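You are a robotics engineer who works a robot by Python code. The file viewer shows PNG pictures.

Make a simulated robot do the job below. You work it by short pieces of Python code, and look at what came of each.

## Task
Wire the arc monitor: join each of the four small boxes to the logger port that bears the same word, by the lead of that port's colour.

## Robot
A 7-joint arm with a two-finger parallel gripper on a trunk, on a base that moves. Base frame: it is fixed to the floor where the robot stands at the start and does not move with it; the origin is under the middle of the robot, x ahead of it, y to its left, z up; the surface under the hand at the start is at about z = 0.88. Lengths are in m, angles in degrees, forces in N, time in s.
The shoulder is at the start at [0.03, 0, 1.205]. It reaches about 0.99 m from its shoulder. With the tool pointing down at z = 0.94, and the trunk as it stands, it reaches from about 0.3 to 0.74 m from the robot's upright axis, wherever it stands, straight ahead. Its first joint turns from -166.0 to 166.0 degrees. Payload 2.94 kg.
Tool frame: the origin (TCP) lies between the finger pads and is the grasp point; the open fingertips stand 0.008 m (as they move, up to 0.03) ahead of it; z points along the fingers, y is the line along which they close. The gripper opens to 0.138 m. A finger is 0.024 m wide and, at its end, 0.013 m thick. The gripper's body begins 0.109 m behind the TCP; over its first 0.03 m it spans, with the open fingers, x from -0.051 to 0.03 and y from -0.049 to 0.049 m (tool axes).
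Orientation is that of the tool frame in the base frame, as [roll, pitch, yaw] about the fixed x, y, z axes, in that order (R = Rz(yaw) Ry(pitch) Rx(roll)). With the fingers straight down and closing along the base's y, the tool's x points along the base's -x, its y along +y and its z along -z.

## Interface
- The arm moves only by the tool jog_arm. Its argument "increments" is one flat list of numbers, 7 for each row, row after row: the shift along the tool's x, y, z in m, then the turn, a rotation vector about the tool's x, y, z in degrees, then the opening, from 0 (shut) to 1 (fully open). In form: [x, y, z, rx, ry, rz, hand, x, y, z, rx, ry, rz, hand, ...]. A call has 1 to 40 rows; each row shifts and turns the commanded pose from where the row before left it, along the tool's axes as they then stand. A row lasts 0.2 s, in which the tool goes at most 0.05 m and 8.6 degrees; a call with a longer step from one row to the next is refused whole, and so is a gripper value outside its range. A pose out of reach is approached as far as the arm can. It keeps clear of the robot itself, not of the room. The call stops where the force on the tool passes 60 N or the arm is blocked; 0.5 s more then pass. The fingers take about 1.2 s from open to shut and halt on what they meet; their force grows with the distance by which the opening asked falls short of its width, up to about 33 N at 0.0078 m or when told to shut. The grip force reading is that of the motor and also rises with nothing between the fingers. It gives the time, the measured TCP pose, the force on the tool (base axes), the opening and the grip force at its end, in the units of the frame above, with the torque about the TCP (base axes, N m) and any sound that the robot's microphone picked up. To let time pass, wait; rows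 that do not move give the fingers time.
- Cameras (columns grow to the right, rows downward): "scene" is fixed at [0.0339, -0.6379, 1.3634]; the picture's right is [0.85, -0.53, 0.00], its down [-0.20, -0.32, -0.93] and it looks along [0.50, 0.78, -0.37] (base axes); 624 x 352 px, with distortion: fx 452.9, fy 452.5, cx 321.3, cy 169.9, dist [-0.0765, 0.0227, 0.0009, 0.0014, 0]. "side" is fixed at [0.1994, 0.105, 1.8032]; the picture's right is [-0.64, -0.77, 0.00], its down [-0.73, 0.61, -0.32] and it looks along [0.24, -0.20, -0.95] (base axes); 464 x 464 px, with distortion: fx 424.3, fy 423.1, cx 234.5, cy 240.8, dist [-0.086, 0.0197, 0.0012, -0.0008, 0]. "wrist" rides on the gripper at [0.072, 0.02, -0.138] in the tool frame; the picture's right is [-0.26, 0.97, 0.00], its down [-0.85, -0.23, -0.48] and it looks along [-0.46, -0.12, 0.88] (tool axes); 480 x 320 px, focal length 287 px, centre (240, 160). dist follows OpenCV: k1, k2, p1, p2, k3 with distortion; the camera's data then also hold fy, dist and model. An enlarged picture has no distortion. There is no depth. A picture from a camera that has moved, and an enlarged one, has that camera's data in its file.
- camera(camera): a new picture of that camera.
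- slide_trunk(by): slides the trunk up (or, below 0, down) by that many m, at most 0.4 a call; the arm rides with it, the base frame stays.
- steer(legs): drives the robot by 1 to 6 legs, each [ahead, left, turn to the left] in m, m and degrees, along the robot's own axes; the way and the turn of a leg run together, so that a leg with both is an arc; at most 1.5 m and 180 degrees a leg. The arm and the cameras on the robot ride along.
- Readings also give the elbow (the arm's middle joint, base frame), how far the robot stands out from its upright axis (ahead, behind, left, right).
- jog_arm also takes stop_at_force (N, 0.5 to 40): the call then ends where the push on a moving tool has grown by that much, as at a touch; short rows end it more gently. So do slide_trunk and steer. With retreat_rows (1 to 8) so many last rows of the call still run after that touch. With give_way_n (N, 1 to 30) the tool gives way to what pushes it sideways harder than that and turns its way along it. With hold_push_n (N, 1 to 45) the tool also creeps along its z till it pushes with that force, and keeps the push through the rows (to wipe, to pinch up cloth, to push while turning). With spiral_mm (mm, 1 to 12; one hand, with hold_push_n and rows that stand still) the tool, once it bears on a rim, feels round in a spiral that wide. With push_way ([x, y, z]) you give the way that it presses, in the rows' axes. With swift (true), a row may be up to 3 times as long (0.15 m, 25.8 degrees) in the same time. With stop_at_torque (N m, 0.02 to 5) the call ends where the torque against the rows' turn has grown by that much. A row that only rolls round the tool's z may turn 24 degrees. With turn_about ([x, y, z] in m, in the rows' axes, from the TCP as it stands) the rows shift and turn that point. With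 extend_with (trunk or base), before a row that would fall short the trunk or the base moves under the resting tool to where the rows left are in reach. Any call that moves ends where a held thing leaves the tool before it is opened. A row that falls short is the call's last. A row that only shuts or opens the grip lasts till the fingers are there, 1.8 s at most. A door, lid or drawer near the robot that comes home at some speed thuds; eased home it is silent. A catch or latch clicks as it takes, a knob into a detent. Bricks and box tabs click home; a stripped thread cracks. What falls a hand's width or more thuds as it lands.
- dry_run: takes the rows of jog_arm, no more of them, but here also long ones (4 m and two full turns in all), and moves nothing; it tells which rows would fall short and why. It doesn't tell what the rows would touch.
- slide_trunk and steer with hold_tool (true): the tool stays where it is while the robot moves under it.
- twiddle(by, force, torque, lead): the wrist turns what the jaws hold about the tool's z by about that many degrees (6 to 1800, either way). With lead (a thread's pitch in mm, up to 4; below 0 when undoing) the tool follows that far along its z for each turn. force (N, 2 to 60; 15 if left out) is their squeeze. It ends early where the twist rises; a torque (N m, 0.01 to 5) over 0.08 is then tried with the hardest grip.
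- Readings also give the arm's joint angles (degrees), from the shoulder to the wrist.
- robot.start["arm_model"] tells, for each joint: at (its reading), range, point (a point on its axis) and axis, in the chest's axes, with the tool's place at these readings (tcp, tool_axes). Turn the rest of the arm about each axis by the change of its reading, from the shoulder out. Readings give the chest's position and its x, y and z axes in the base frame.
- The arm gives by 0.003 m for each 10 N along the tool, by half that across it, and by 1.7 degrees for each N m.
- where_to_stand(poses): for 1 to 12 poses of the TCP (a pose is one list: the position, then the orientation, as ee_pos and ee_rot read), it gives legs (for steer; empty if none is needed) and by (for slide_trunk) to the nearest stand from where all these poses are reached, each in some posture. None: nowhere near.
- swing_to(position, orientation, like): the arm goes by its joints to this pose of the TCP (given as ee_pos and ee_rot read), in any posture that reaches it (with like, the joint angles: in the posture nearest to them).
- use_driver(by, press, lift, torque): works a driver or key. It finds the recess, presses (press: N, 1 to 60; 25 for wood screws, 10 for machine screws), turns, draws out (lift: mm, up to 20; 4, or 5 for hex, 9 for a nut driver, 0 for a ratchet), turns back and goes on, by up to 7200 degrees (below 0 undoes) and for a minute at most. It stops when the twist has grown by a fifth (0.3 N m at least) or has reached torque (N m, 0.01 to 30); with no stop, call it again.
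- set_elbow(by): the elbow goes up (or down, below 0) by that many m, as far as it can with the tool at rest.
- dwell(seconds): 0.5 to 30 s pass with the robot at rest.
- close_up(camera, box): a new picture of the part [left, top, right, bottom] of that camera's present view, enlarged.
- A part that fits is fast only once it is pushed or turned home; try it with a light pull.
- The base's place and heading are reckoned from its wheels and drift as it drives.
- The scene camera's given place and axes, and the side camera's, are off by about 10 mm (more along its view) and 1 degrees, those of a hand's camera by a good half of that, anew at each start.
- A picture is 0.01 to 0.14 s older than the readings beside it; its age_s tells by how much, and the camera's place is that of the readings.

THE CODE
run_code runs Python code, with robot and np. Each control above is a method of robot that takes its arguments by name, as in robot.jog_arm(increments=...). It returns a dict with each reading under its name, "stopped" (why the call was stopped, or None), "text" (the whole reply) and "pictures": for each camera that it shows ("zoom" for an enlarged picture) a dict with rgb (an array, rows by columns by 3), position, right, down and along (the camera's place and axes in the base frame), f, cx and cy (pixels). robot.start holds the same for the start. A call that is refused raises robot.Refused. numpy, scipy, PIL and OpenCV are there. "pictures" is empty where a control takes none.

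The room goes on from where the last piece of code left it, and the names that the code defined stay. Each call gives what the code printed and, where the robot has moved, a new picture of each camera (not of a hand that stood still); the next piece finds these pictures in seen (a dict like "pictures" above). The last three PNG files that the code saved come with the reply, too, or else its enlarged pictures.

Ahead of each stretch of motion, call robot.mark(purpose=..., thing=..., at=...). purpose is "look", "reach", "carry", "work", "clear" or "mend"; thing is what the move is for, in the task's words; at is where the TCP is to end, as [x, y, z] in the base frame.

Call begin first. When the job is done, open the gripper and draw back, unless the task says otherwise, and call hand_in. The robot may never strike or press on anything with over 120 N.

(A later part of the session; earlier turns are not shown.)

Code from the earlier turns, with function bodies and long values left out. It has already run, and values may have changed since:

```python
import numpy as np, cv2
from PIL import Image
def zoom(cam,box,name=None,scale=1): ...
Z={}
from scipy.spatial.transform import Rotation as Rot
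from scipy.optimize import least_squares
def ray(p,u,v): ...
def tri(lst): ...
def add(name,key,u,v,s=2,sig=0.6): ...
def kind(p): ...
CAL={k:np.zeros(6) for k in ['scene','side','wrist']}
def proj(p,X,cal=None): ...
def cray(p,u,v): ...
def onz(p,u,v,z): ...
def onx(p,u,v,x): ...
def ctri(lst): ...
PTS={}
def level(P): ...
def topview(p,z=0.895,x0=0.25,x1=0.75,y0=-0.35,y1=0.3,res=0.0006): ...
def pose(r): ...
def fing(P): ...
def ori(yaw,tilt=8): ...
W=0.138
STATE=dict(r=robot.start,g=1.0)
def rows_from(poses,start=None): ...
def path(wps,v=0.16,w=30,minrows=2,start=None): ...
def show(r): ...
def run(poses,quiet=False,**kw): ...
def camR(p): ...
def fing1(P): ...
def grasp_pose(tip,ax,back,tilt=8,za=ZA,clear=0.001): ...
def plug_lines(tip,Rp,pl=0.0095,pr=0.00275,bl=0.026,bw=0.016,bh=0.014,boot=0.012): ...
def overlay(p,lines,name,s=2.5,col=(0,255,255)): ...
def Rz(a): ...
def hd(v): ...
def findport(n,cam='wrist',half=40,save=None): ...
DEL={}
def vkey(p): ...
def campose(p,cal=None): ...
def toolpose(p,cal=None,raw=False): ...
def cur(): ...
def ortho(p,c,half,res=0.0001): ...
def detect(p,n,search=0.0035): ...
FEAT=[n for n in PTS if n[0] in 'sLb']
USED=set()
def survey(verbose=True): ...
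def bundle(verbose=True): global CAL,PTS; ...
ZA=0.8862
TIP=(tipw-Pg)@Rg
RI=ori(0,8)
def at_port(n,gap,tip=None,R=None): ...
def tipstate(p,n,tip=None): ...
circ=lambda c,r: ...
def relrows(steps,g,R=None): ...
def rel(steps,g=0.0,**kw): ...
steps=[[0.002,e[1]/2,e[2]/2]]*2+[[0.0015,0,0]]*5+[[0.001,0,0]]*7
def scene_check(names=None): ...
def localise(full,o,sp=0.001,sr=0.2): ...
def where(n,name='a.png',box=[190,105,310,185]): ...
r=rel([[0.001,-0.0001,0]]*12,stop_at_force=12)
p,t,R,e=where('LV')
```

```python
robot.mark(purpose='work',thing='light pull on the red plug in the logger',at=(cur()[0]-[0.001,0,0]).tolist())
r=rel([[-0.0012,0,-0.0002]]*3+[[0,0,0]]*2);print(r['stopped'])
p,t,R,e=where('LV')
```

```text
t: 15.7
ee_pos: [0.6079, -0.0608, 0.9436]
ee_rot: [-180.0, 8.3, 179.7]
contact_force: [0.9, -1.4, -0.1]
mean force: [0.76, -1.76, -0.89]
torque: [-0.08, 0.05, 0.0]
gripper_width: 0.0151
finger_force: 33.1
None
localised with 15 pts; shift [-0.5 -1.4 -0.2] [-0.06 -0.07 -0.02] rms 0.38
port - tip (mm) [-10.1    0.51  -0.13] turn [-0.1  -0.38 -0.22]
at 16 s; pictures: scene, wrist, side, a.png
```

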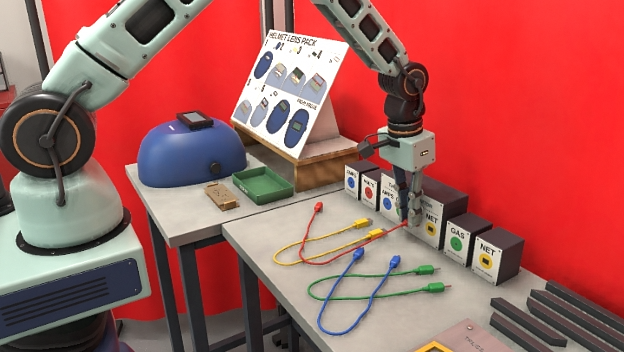

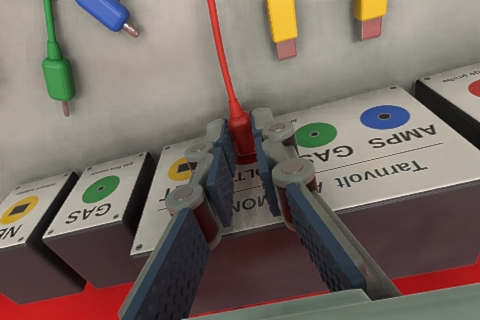

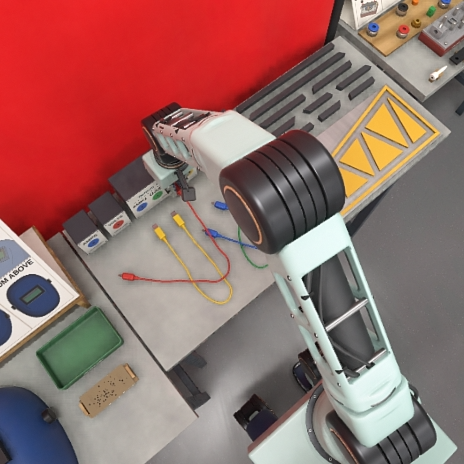

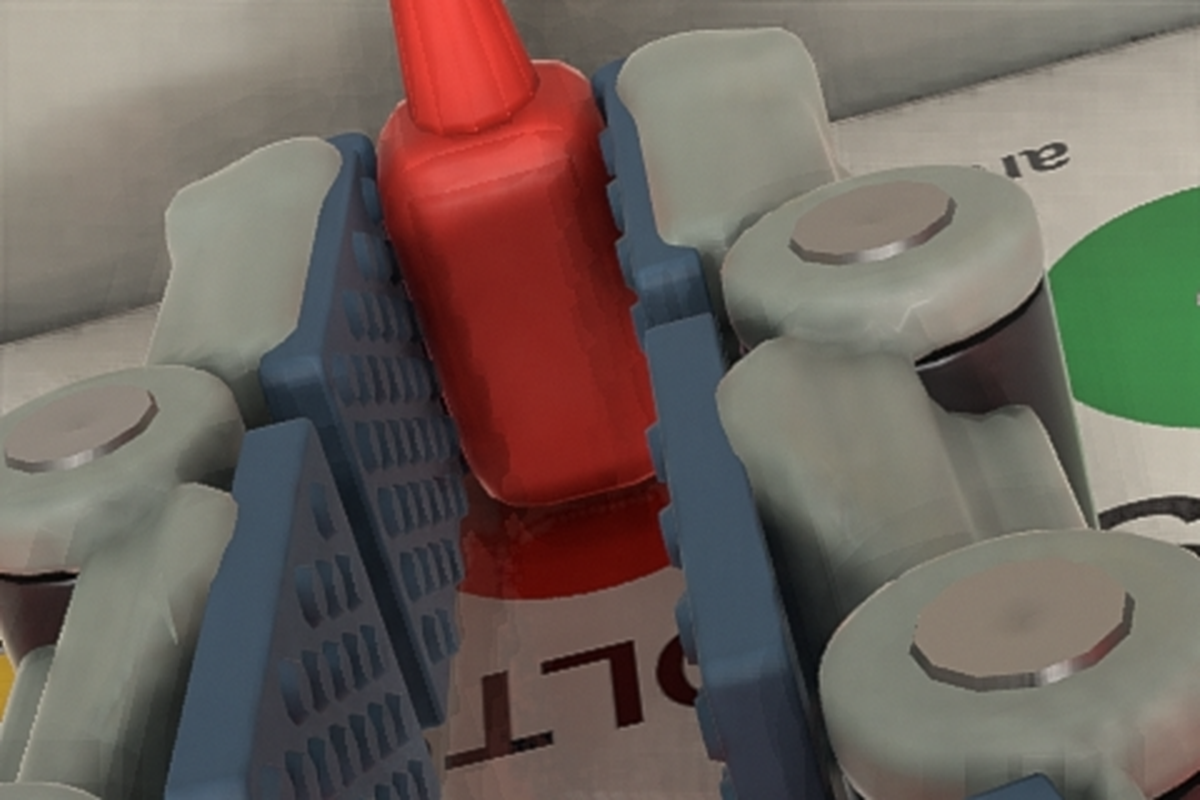

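```python
r=rel([[-0.0017,-0.0003,0]]+[[0,0,0]]*2)
p,t,R,e=where('LV')
Z['d5']=zoom('side',[100,245,177,322],'b.png',2)
Z['s8']=zoom('scene',[280,185,384,243],'c.png',2)
```

```text
t: 16.4
ee_pos: [0.6077, -0.0616, 0.9455]
ee_rot: [180.0, 8.4, 179.8]
contact_force: [4.5, -1.8, -0.7]
mean force: [3.67, -1.85, -0.88]
torque: [-0.06, -0.09, -0.03]
gripper_width: 0.0151
finger_force: 32.9
localised with 15 pts; shift [ 0.7  1.  -0.4] [ 0.02 -0.04  0.06] rms 0.37
port - tip (mm) [-10.07   0.51  -0.16] turn [-0.08 -0.63 -0.18]
at 16 s; pictures: scene, wrist, side, a.png, b.png, c.png
```

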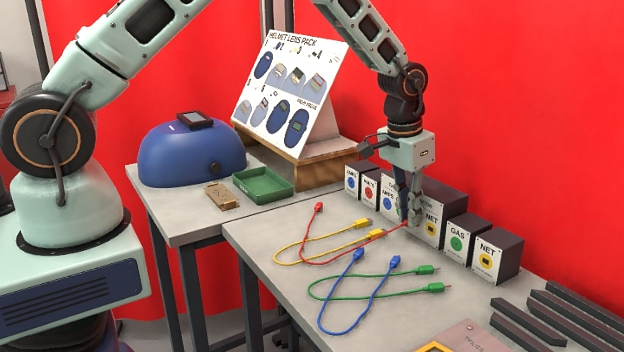

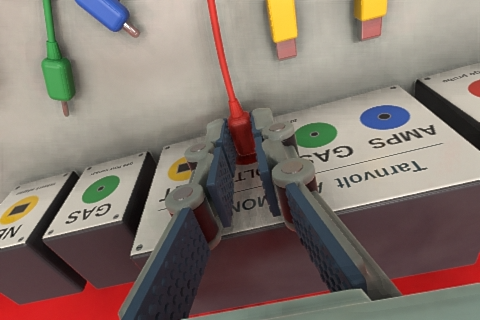

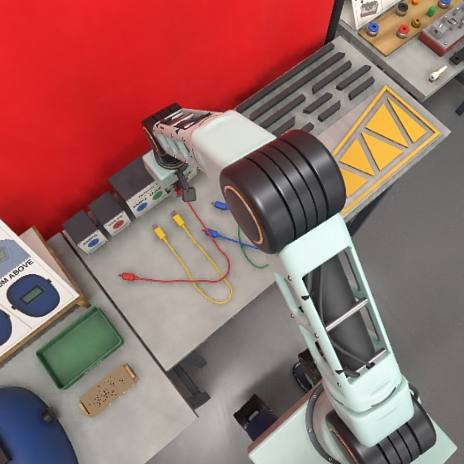

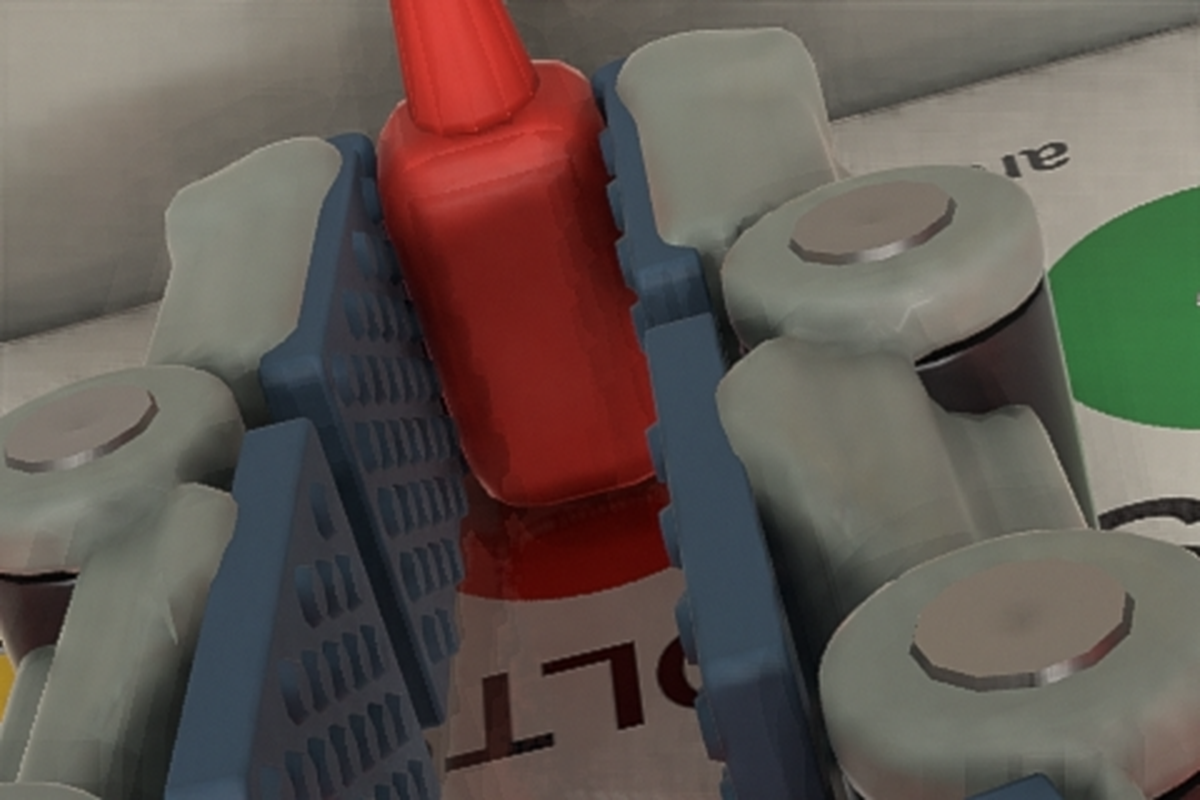

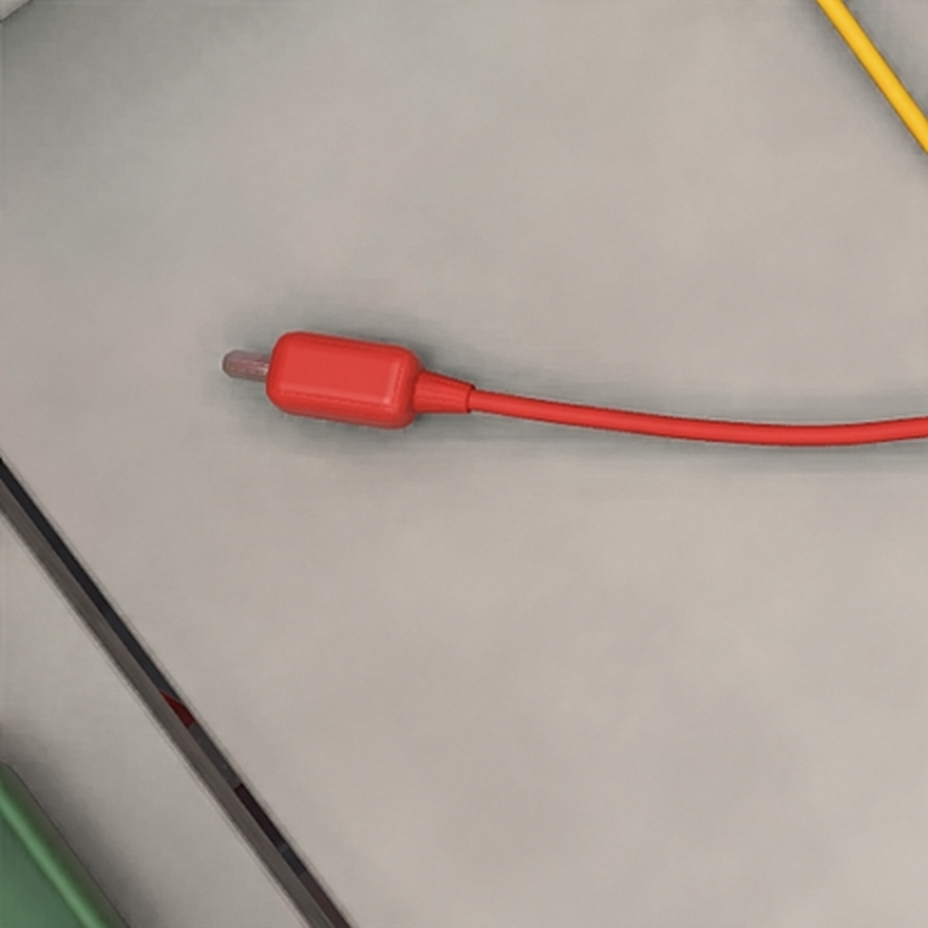

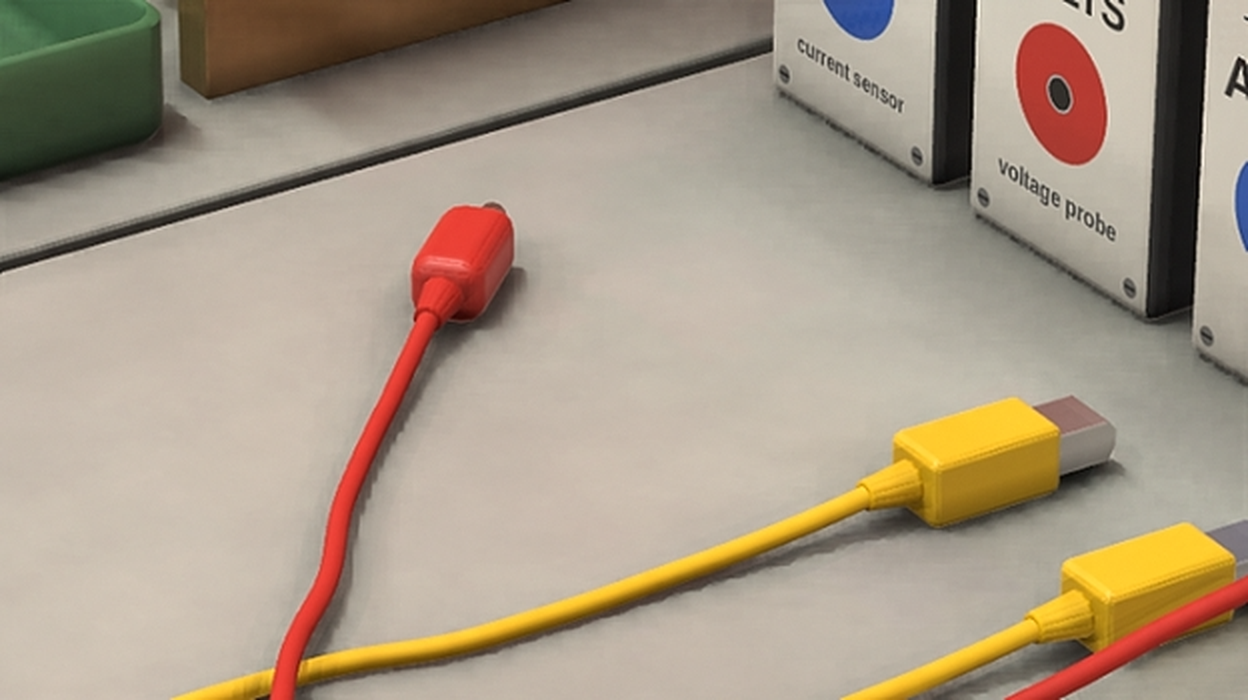

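```python
tip=onz(Z['d5'],223/2,364/2,ZA);bt,res=ctri([(Z['d5'],471/2,399/2),(Z['s8'],427/2,318/2)]);print(tip,bt,res,hd(tip-bt),np.linalg.norm(tip-bt))
gp,gR=grasp_pose(tip,tip-bt,0.0255,clear=0.0015)
def release(op=0.028):
    P,R=cur()
    robot.mark(purpose='clear',thing='let go of the seated plug',at=(P+[-0.008,0,0.035]).tolist())
    r=robot.jog_arm(increments=[0.,0,0,0,0,0,op/W]);STATE['r']=r;STATE['g']=op/W
    print('released',r['contact_force'],r['gripper_width'],r['stopped'])
release()
P,R=cur();pre=gp-gR[:,2]*0.035
robot.mark(purpose='reach',thing='red lead, second plug',at=gp.tolist())
pp=path([(P+[-0.006,0,0.028],RI,0.030/W),([0.555,0.04,0.99],ori(18),0.032/W),(pre,gR,0.032/W)],v=0.15)
r=run(pp)
full,o=survey(False);localise(full,o)
Z['w10']=zoom('wrist',[170,70,320,170],None,2.5)
overlay(Z['w10'],plug_lines(tip,Rz(hd(tip-bt)),bw=0.015,bh=0.013),'a.png')
Z['s7']=zoom('scene',[380,195,460,250],'b.png',2)
```

```text
[0.54129811 0.16207028 0.8862    ] [0.50611551 0.13039222 0.88618372] [np.float64(0.08), np.float64(0.08)] 41.99955018701931 0.04734253315396439
released [0.6, 0.1, -0.6] 0.0279 None
t: 20.1
ee_pos: [0.5151, 0.1421, 0.9481]
ee_rot: [179.7, 7.8, -137.8]
contact_force: [-0.1, 0.3, 0.4]
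torque: [-0.02, 0.01, 0.0]
gripper_width: 0.0321
finger_force: 0.0
joint angles: [-2.4, 36.2, 14.7, 108.0, -9.3, 30.2, -20.5]
elbow: [0.2683, 0.0176, 1.4743]
joints allow a turn about the tool's z of: [250.0, -190.0]
trunk travel left (down, up): [-0.425, 0.029]
robot x, y, heading: [0.0016, -0.0006, 0.3]
stands out: [0.558, 0.283, 0.283, 0.283]
chest position: [-0.0002, 0.0004, 1.2041]
chest axes: [[1.0, 0.0, 0.0], [0.0, 1.0, -0.0001], [0.0, 0.0001, 1.0]]
localised with 8 pts; shift [-0.3  0.   0.4] [ 0.04 -0.08 -0.04] rms 0.44
at 20 s; pictures: scene, wrist, side, a.png, b.png
```

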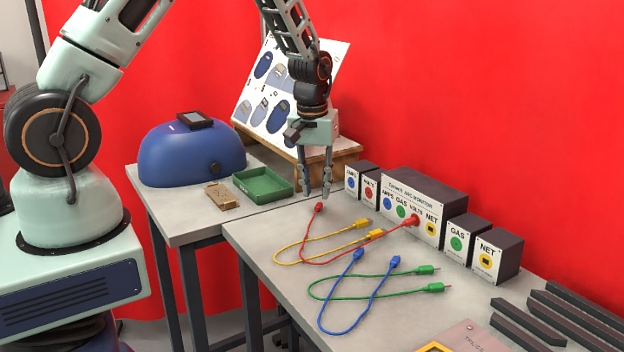

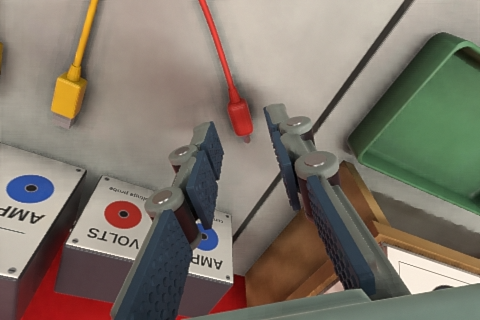

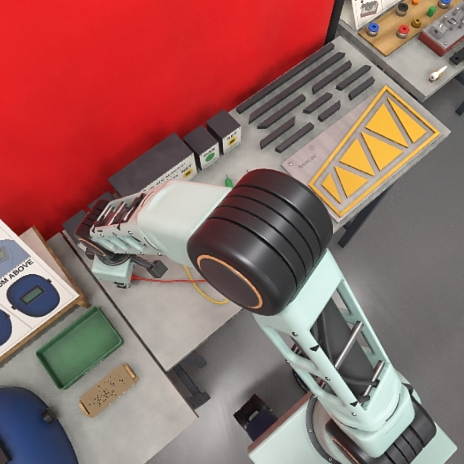

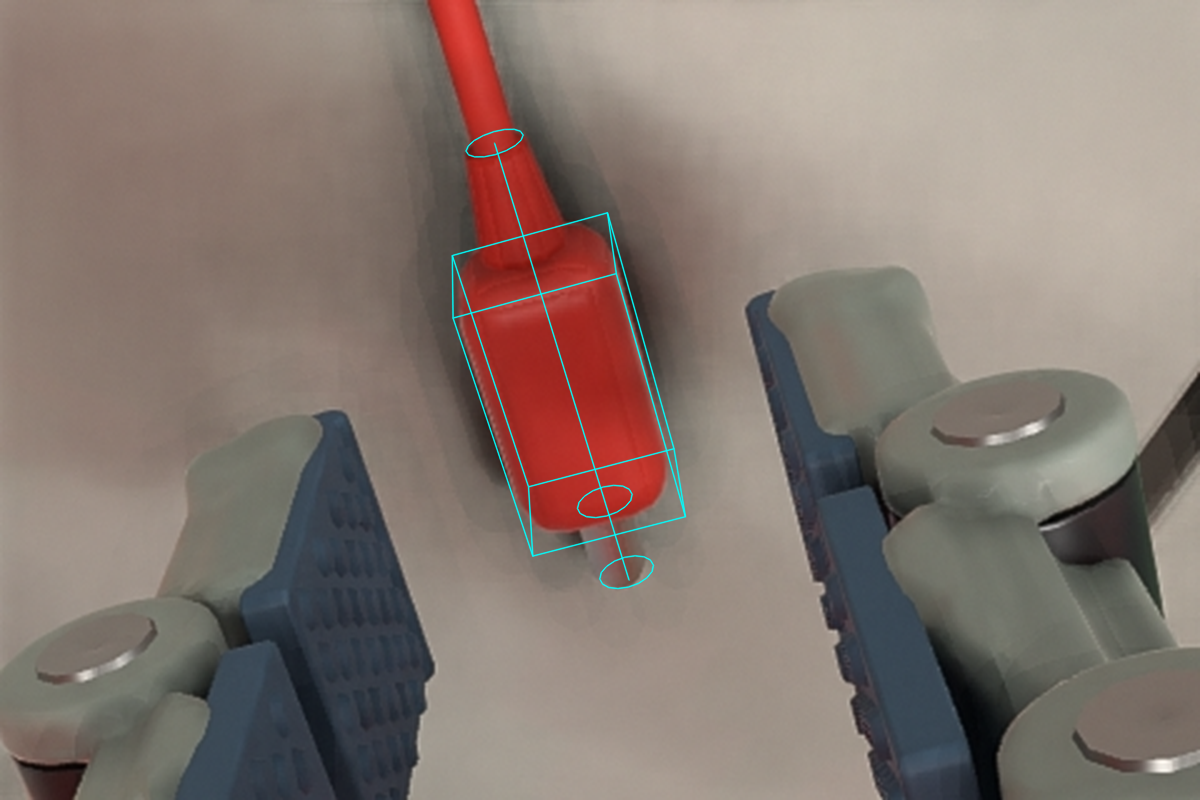

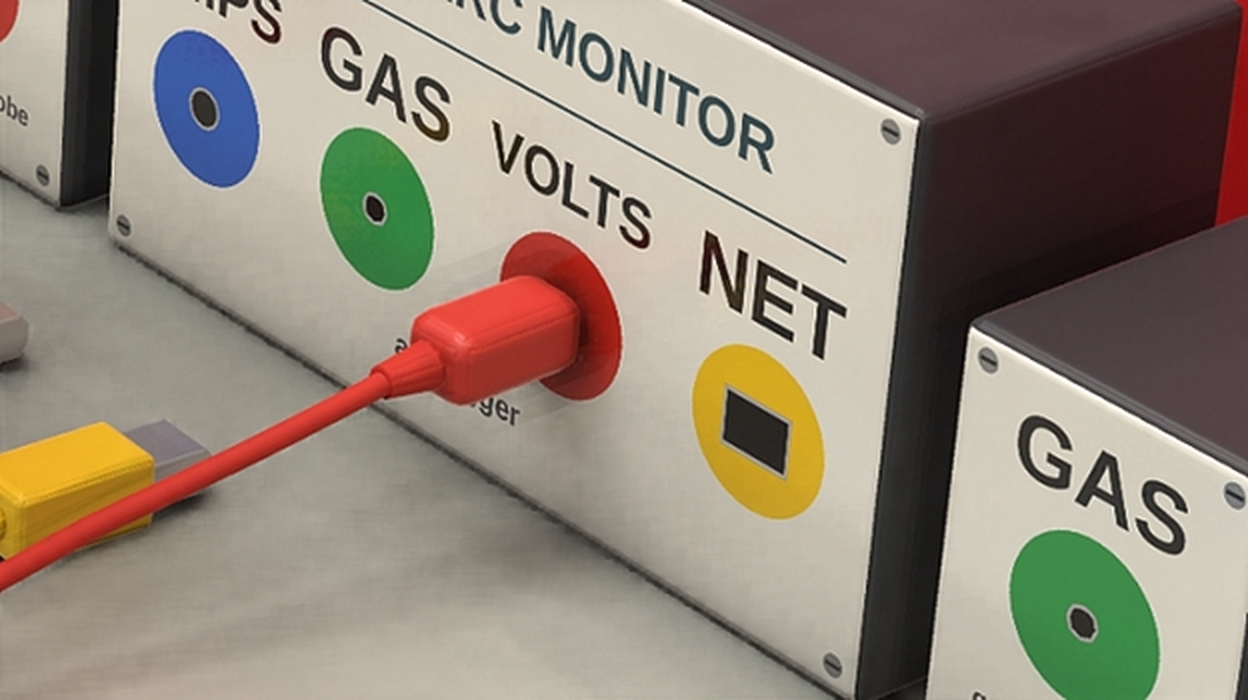

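```python
def cur():
    full=robot.camera(camera='wrist')['pictures']['wrist']
    return toolpose(full)
def grip(gp,gR,op=0.026,v=0.07):
    pp=path([(gp,gR,op/W)],v=v)
    r=run(pp+[(gp,gR,0.0)],quiet=True);show(r)
    full,o=survey(False);localise(full,o)
    return zoom('wrist',[185,90,320,180],'a.png',2.5)
Z['w11']=grip(gp,gR)
print(toolpose(Z['w11'])[0]-gp)
```

```text
{'stopped': None, 't': 22.1, 'ee_pos': [0.5194, 0.144, 0.9124], 'ee_rot': [179.8, 7.7, -138.3], 'contact_force': [0.0, 0.0, 0.7], 'torque': [-0.03, 0.0, -0.03], 'gripper_width': 0.0151, 'finger_force': 32.4}
localised with 6 pts; shift [ 0.8  0.4 -0.6] [ 0.12  0.04 -0.05] rms 0.26
[-0.00103236  0.00013991 -0.00024513]
at 22 s; pictures: scene, wrist, side, a.png
```

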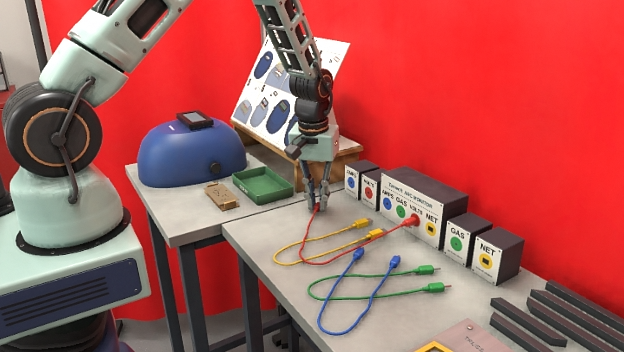

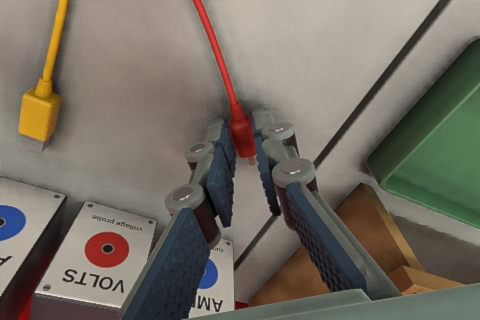

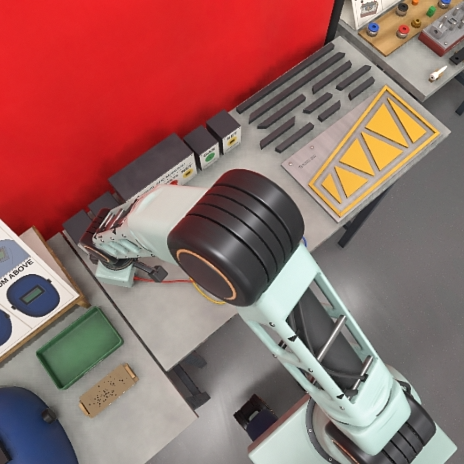

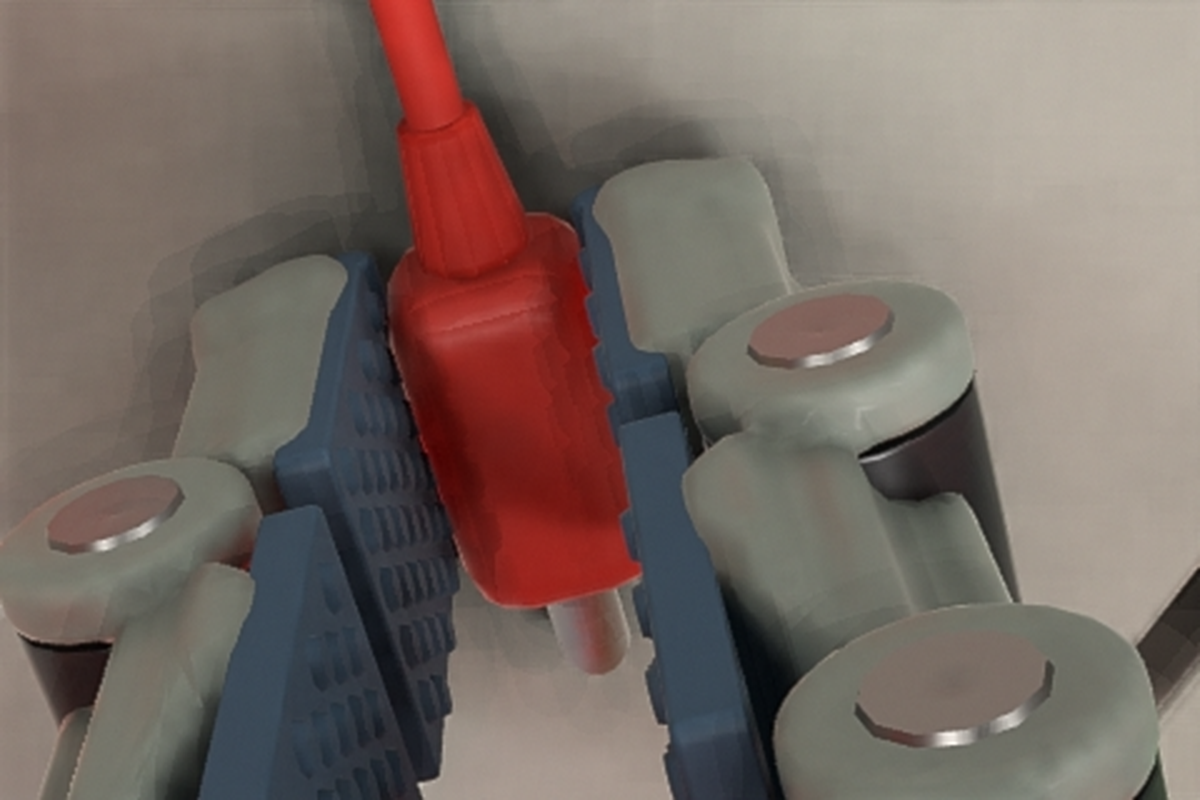

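```python
def set_tip(p,u,v,za=ZA):
    global TIP
    Pg,Rg=toolpose(p);TIP=(onz(p,u/2.5,v/2.5,za)-Pg)@Rg;print('tip in tool',TIP.round(4));TIP[1]=0.0
set_tip(Z['w11'],604,672)
pre=at_port('bV',0.006)
robot.mark(purpose='carry',thing='red lead, second plug, to the VOLTS box',at=pre.tolist())
pp=path([([0.523,0.138,0.938],ori(34),0),([0.555,0.102,0.950],ori(8),0),(pre,RI,0)],v=0.11,w=35)
r=run(pp,quiet=True);show(r)
p,t,R,e=where('bV',None)
overlay(p,plug_lines(t,R@RI.T,bw=0.015,bh=0.013)+[circ(PTS['bV'],0.0031),[t,t+np.array([e[0],0,0])]],'a.png')
```

```text
tip in tool [-0.0265 -0.0003  0.0303]
{'stopped': None, 't': 24.4, 'ee_pos': [0.5881, 0.0951, 0.9443], 'ee_rot': [-179.8, 7.9, 179.9], 'contact_force': [0.7, 0.0, -1.3], 'torque': [0.0, 0.02, 0.02], 'gripper_width': 0.0151, 'finger_force': 32.6}
localised with 8 pts; shift [-0.5  0.9 -0.7] [ 0.06 -0.08 -0.09] rms 0.51
port - tip (mm) [ 7.21 -0.09 -1.12] turn [-0.19 -0.21  0.08]
at 24 s; pictures: scene, wrist, side, a.png
```

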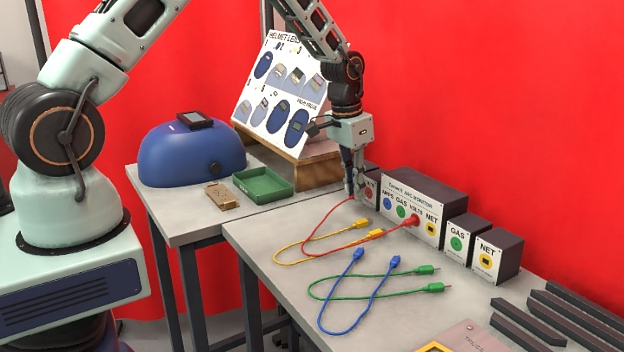

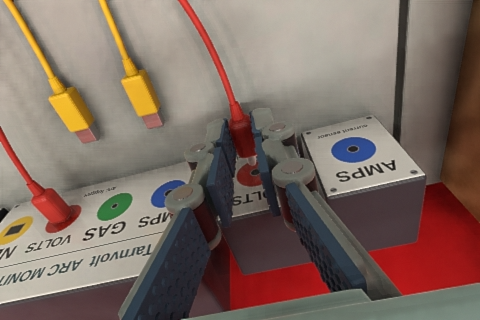

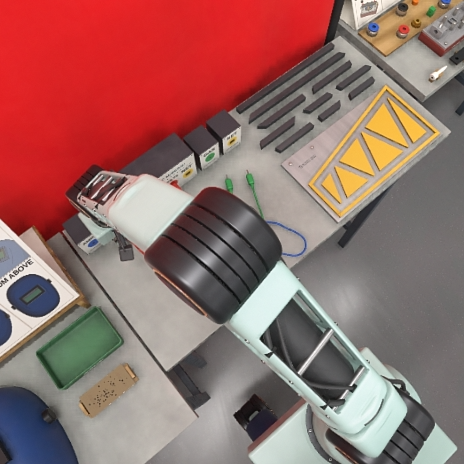

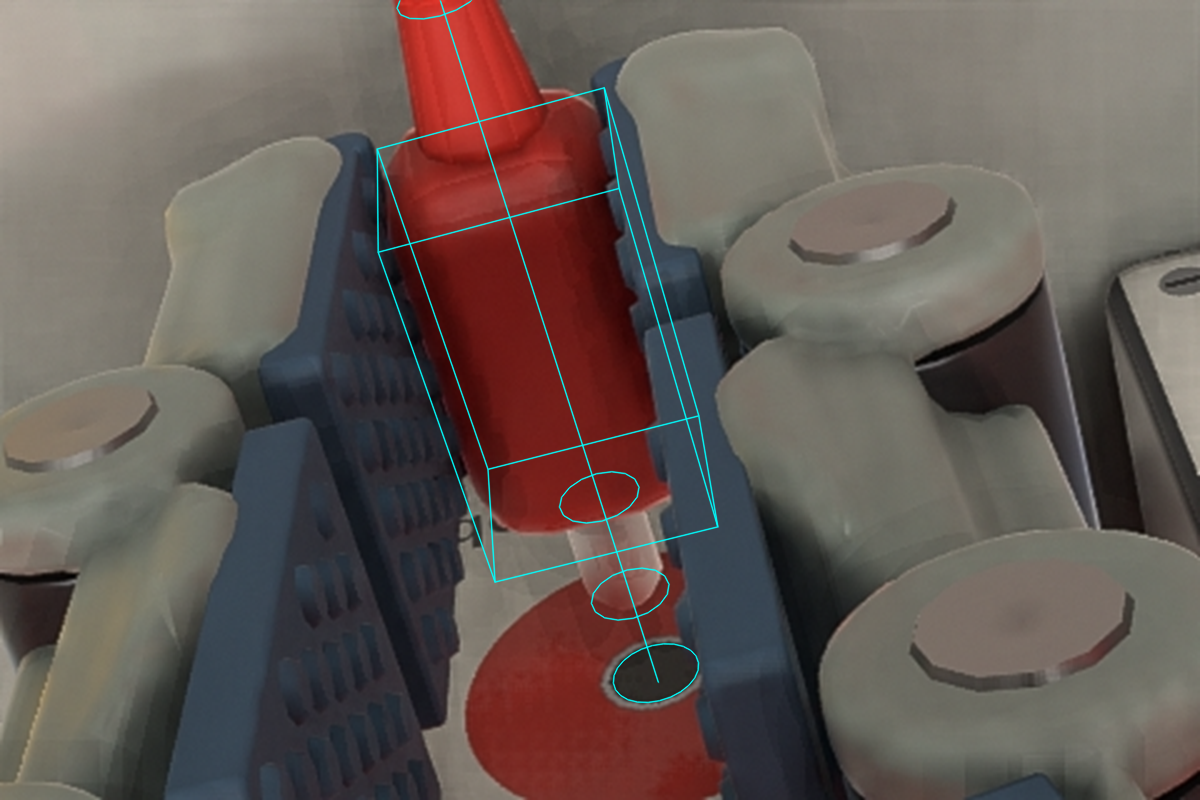

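```python
robot.mark(purpose='work',thing='push the red plug into the VOLTS box',at=at_port('bV',-0.010).tolist())
USED.add('bV')
steps=[[0.002,(e[1]+0.0002)/2,e[2]/2]]*2+[[0.002,0,0]]*7
r=rel(steps,stop_at_force=13)
p,t,R,e=where('bV')
scene_check(['sV_tl','sV_tr','sV_bl','sV_br'])
Z['s9']=zoom('scene',[330,160,420,220],'b.png',2)
```

```text
t: 26.5
ee_pos: [0.6017, 0.094, 0.9439]
ee_rot: [-179.6, 7.3, -180.0]
contact_force: [-11.4, -1.2, 4.2]
torque: [-0.06, 0.18, -0.01]
gripper_width: 0.0151
finger_force: 33.1
localised with 8 pts; shift [-1.4 -0.8 -1.3] [-0.03 -0.09  0.04] rms 1.99
port - tip (mm) [-5.7  -0.12  0.25] turn [-0.31  0.5   0.15]
sV_tr 0.87 [ 0.2 -0.2]; sV_bl 0.94 [-0.3 -0. ]; sV_br 0.94 [ 0.2 -0.4];
at 26 s; pictures: scene, wrist, side, a.png, b.png
```

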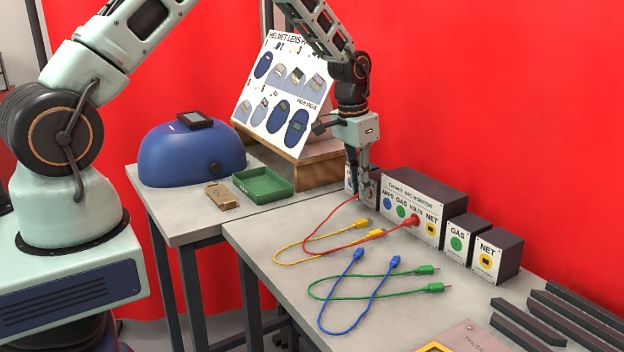

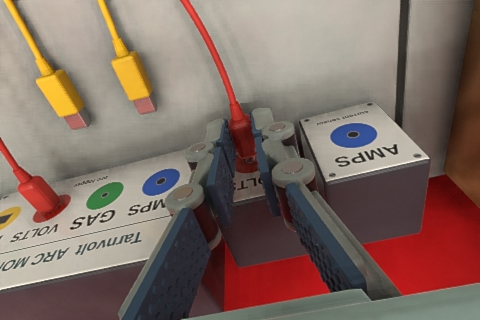

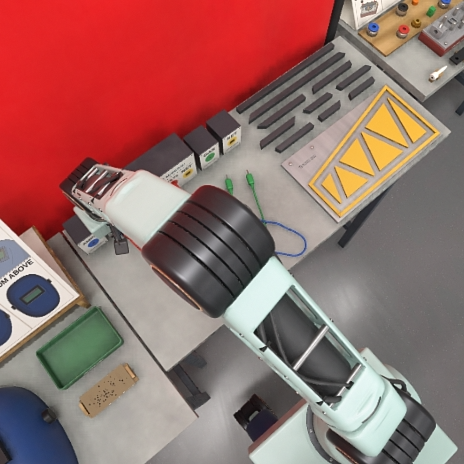

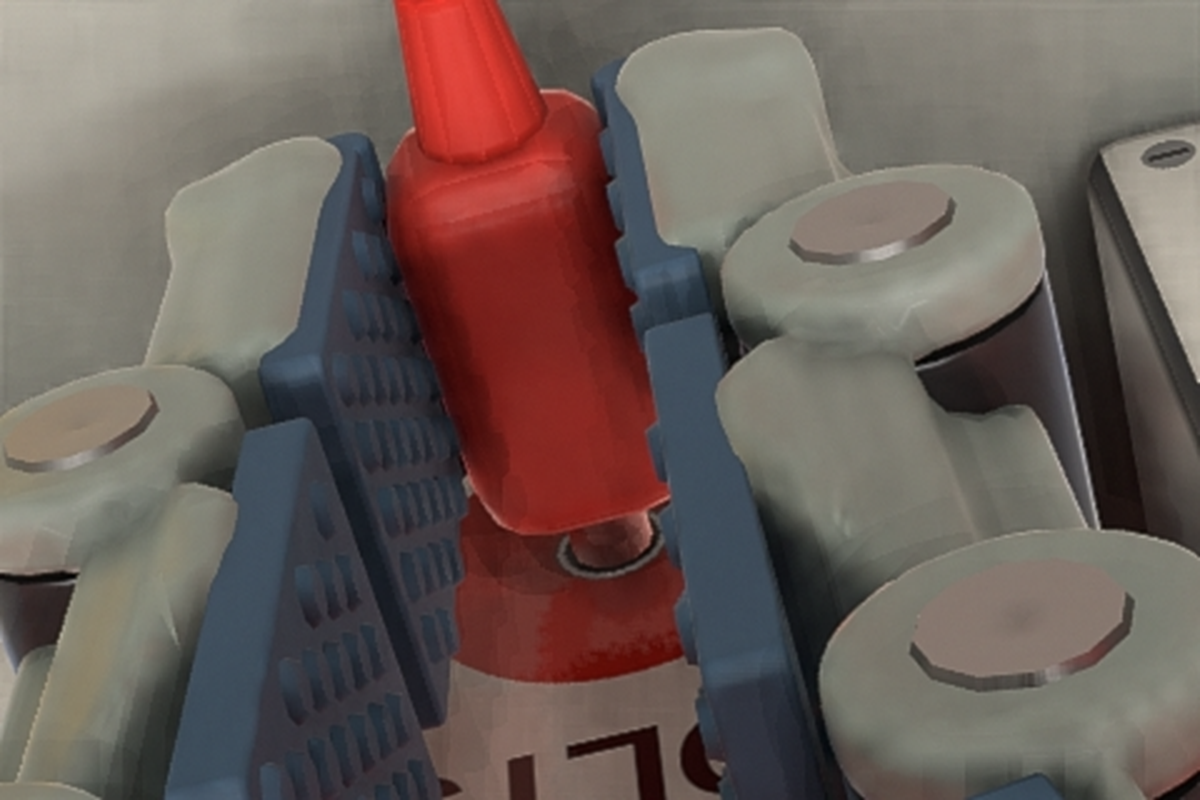

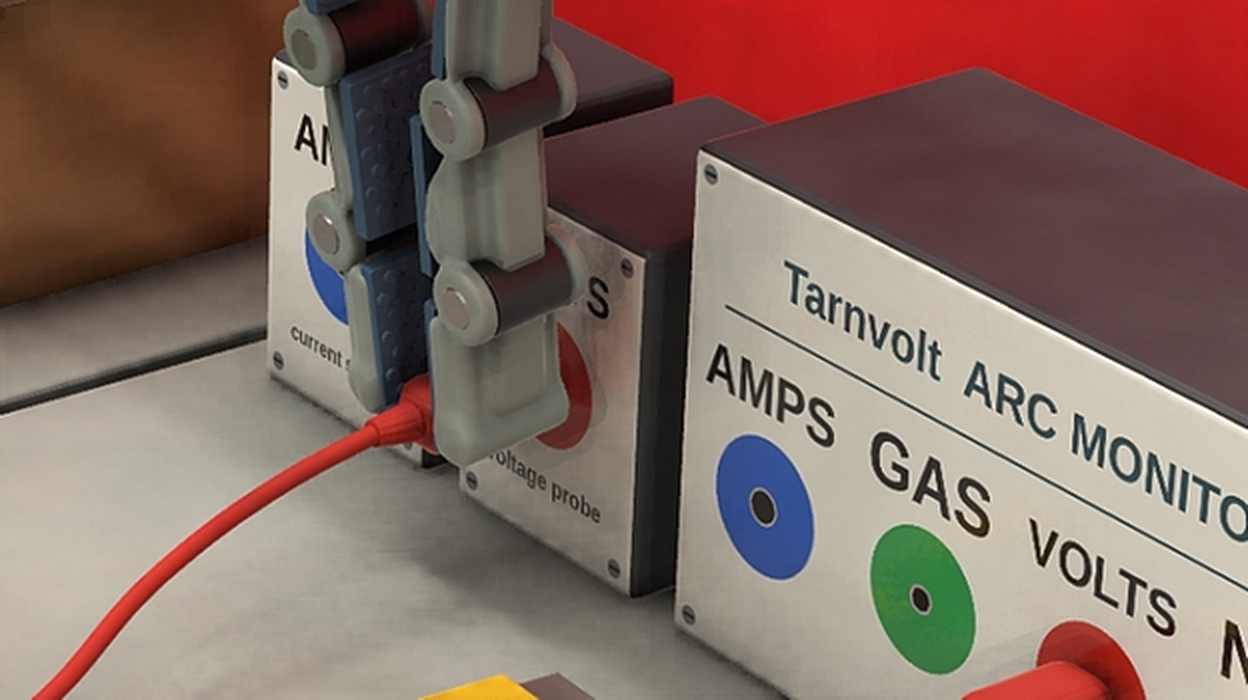

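```python
def localise(full,o,sp=0.001,sr=0.2):
    k=vkey(full);o=list(o)
    while True:
        def f(x):
            cal=dict(CAL);cal[k]=x
            return np.r_[x[:3]/sp,x[3:]/np.radians(sr),np.ravel([(proj(Z[key],PTS[n],cal)-[u,v])/s for n,key,u,v,s in o])]
        s=least_squares(f,np.zeros(6),loss='soft_l1',x_scale=[.001]*3+[.003]*3);DEL[k]=s.x
        if not o: break
        d=np.linalg.norm(s.fun[6:].reshape(-1,2),axis=1)
        if d.max()<2.5 or len(o)<4: break
        o.pop(int(np.argmax(d)))
    print('localised with',len(o),'pts; shift',(s.x[:3]*1000).round(1),np.degrees(s.x[3:]).round(2),'rms',round(float(np.sqrt(np.mean(s.fun[6:]**2))),2) if o else None)
r=rel([[0.002,0,0.0002]]*3+[[0.0015,0,0]]*4,stop_at_force=11)
p,t,R,e=where('bV')
```

```text
t: 28.4
ee_pos: [0.6062, 0.0936, 0.9433]
ee_rot: [-179.9, 7.2, -179.9]
contact_force: [-3.8, -1.0, 3.3]
torque: [-0.05, 0.08, -0.02]
gripper_width: 0.0151
finger_force: 32.5
heard: snap
stopped in row 7: the force on the tool changed by as much as was asked; the commanded pose now lies on the row's line, as far along as the tool got
localised with 8 pts; shift [-0.2 -0.9 -1.4] [-0.03  0.04 -0.03] rms 0.48
port - tip (mm) [-10.46  -0.07   0.2 ] turn [-0.2   0.69  0.22]
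at 28 s; pictures: scene, wrist, side, a.png
```

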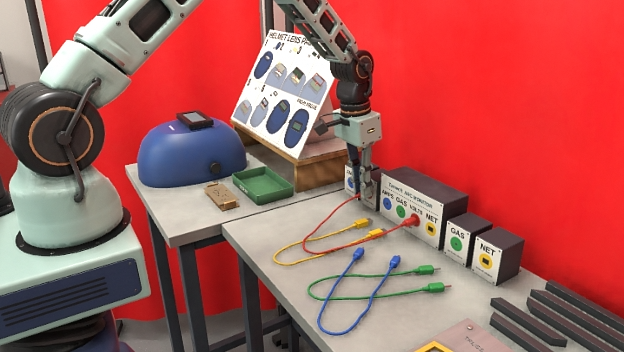

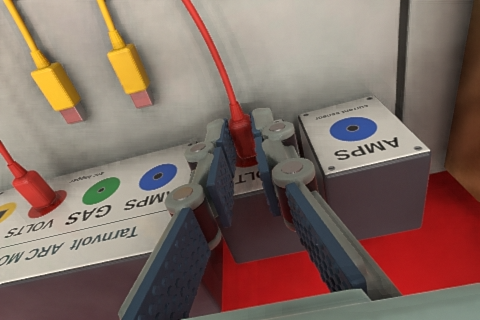

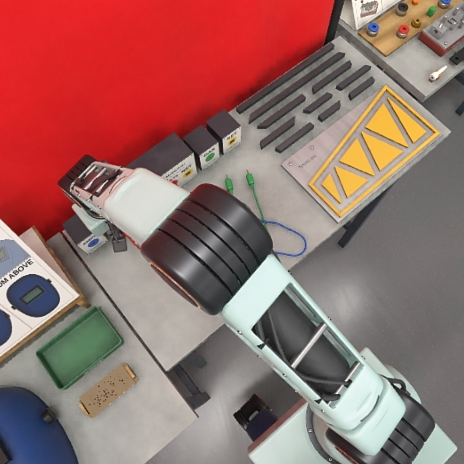

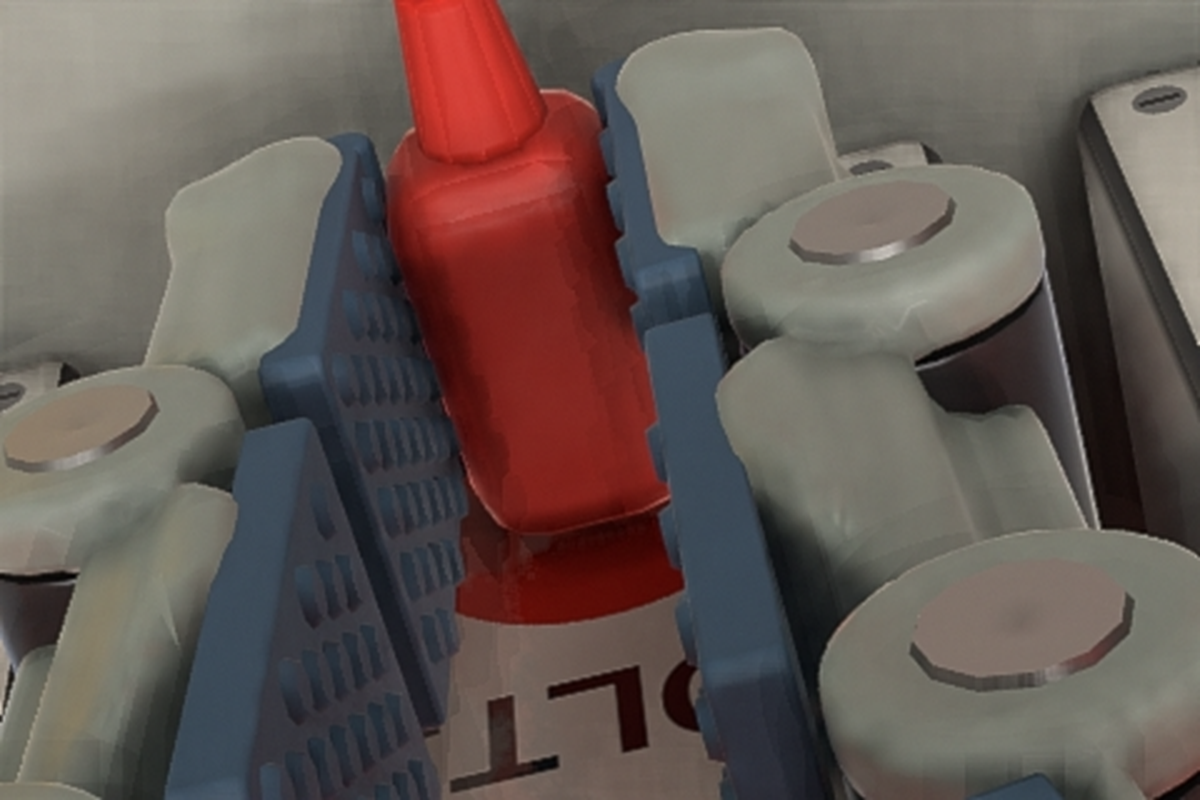

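```python
def tug(n,what):
    f=STATE['r']['contact_force'][0];d=(3.0-f)/1400
    robot.mark(purpose='work',thing='light pull on '+what,at=(cur()[0]-[0.0005,0,0]).tolist())
    r=rel([[-d/3,0,0]]*3+[[0,0,0]]*2)
    return where(n)
p,t,R,e=tug('bV','the red plug in the VOLTS box')
Z['s10']=zoom('scene',[310,215,430,285],'b.png',2)
Z['w12']=zoom('wrist',[0,0,240,160],'c.png',2.5)
```

```text
t: 29.4
ee_pos: [0.6056, 0.0941, 0.9437]
ee_rot: [-179.9, 8.3, -179.9]
contact_force: [3.8, -0.4, 0.6]
mean force: [3.78, -0.61, 0.84]
torque: [-0.01, -0.08, 0.0]
gripper_width: 0.0151
finger_force: 33.1
localised with 8 pts; shift [-0.8 -0.5 -1.2] [-0.03  0.06  0.02] rms 0.5
port - tip (mm) [-10.37  -0.06   0.1 ] turn [-0.04 -0.31  0.19]
at 29 s; pictures: scene, wrist, side, a.png, b.png, c.png
```

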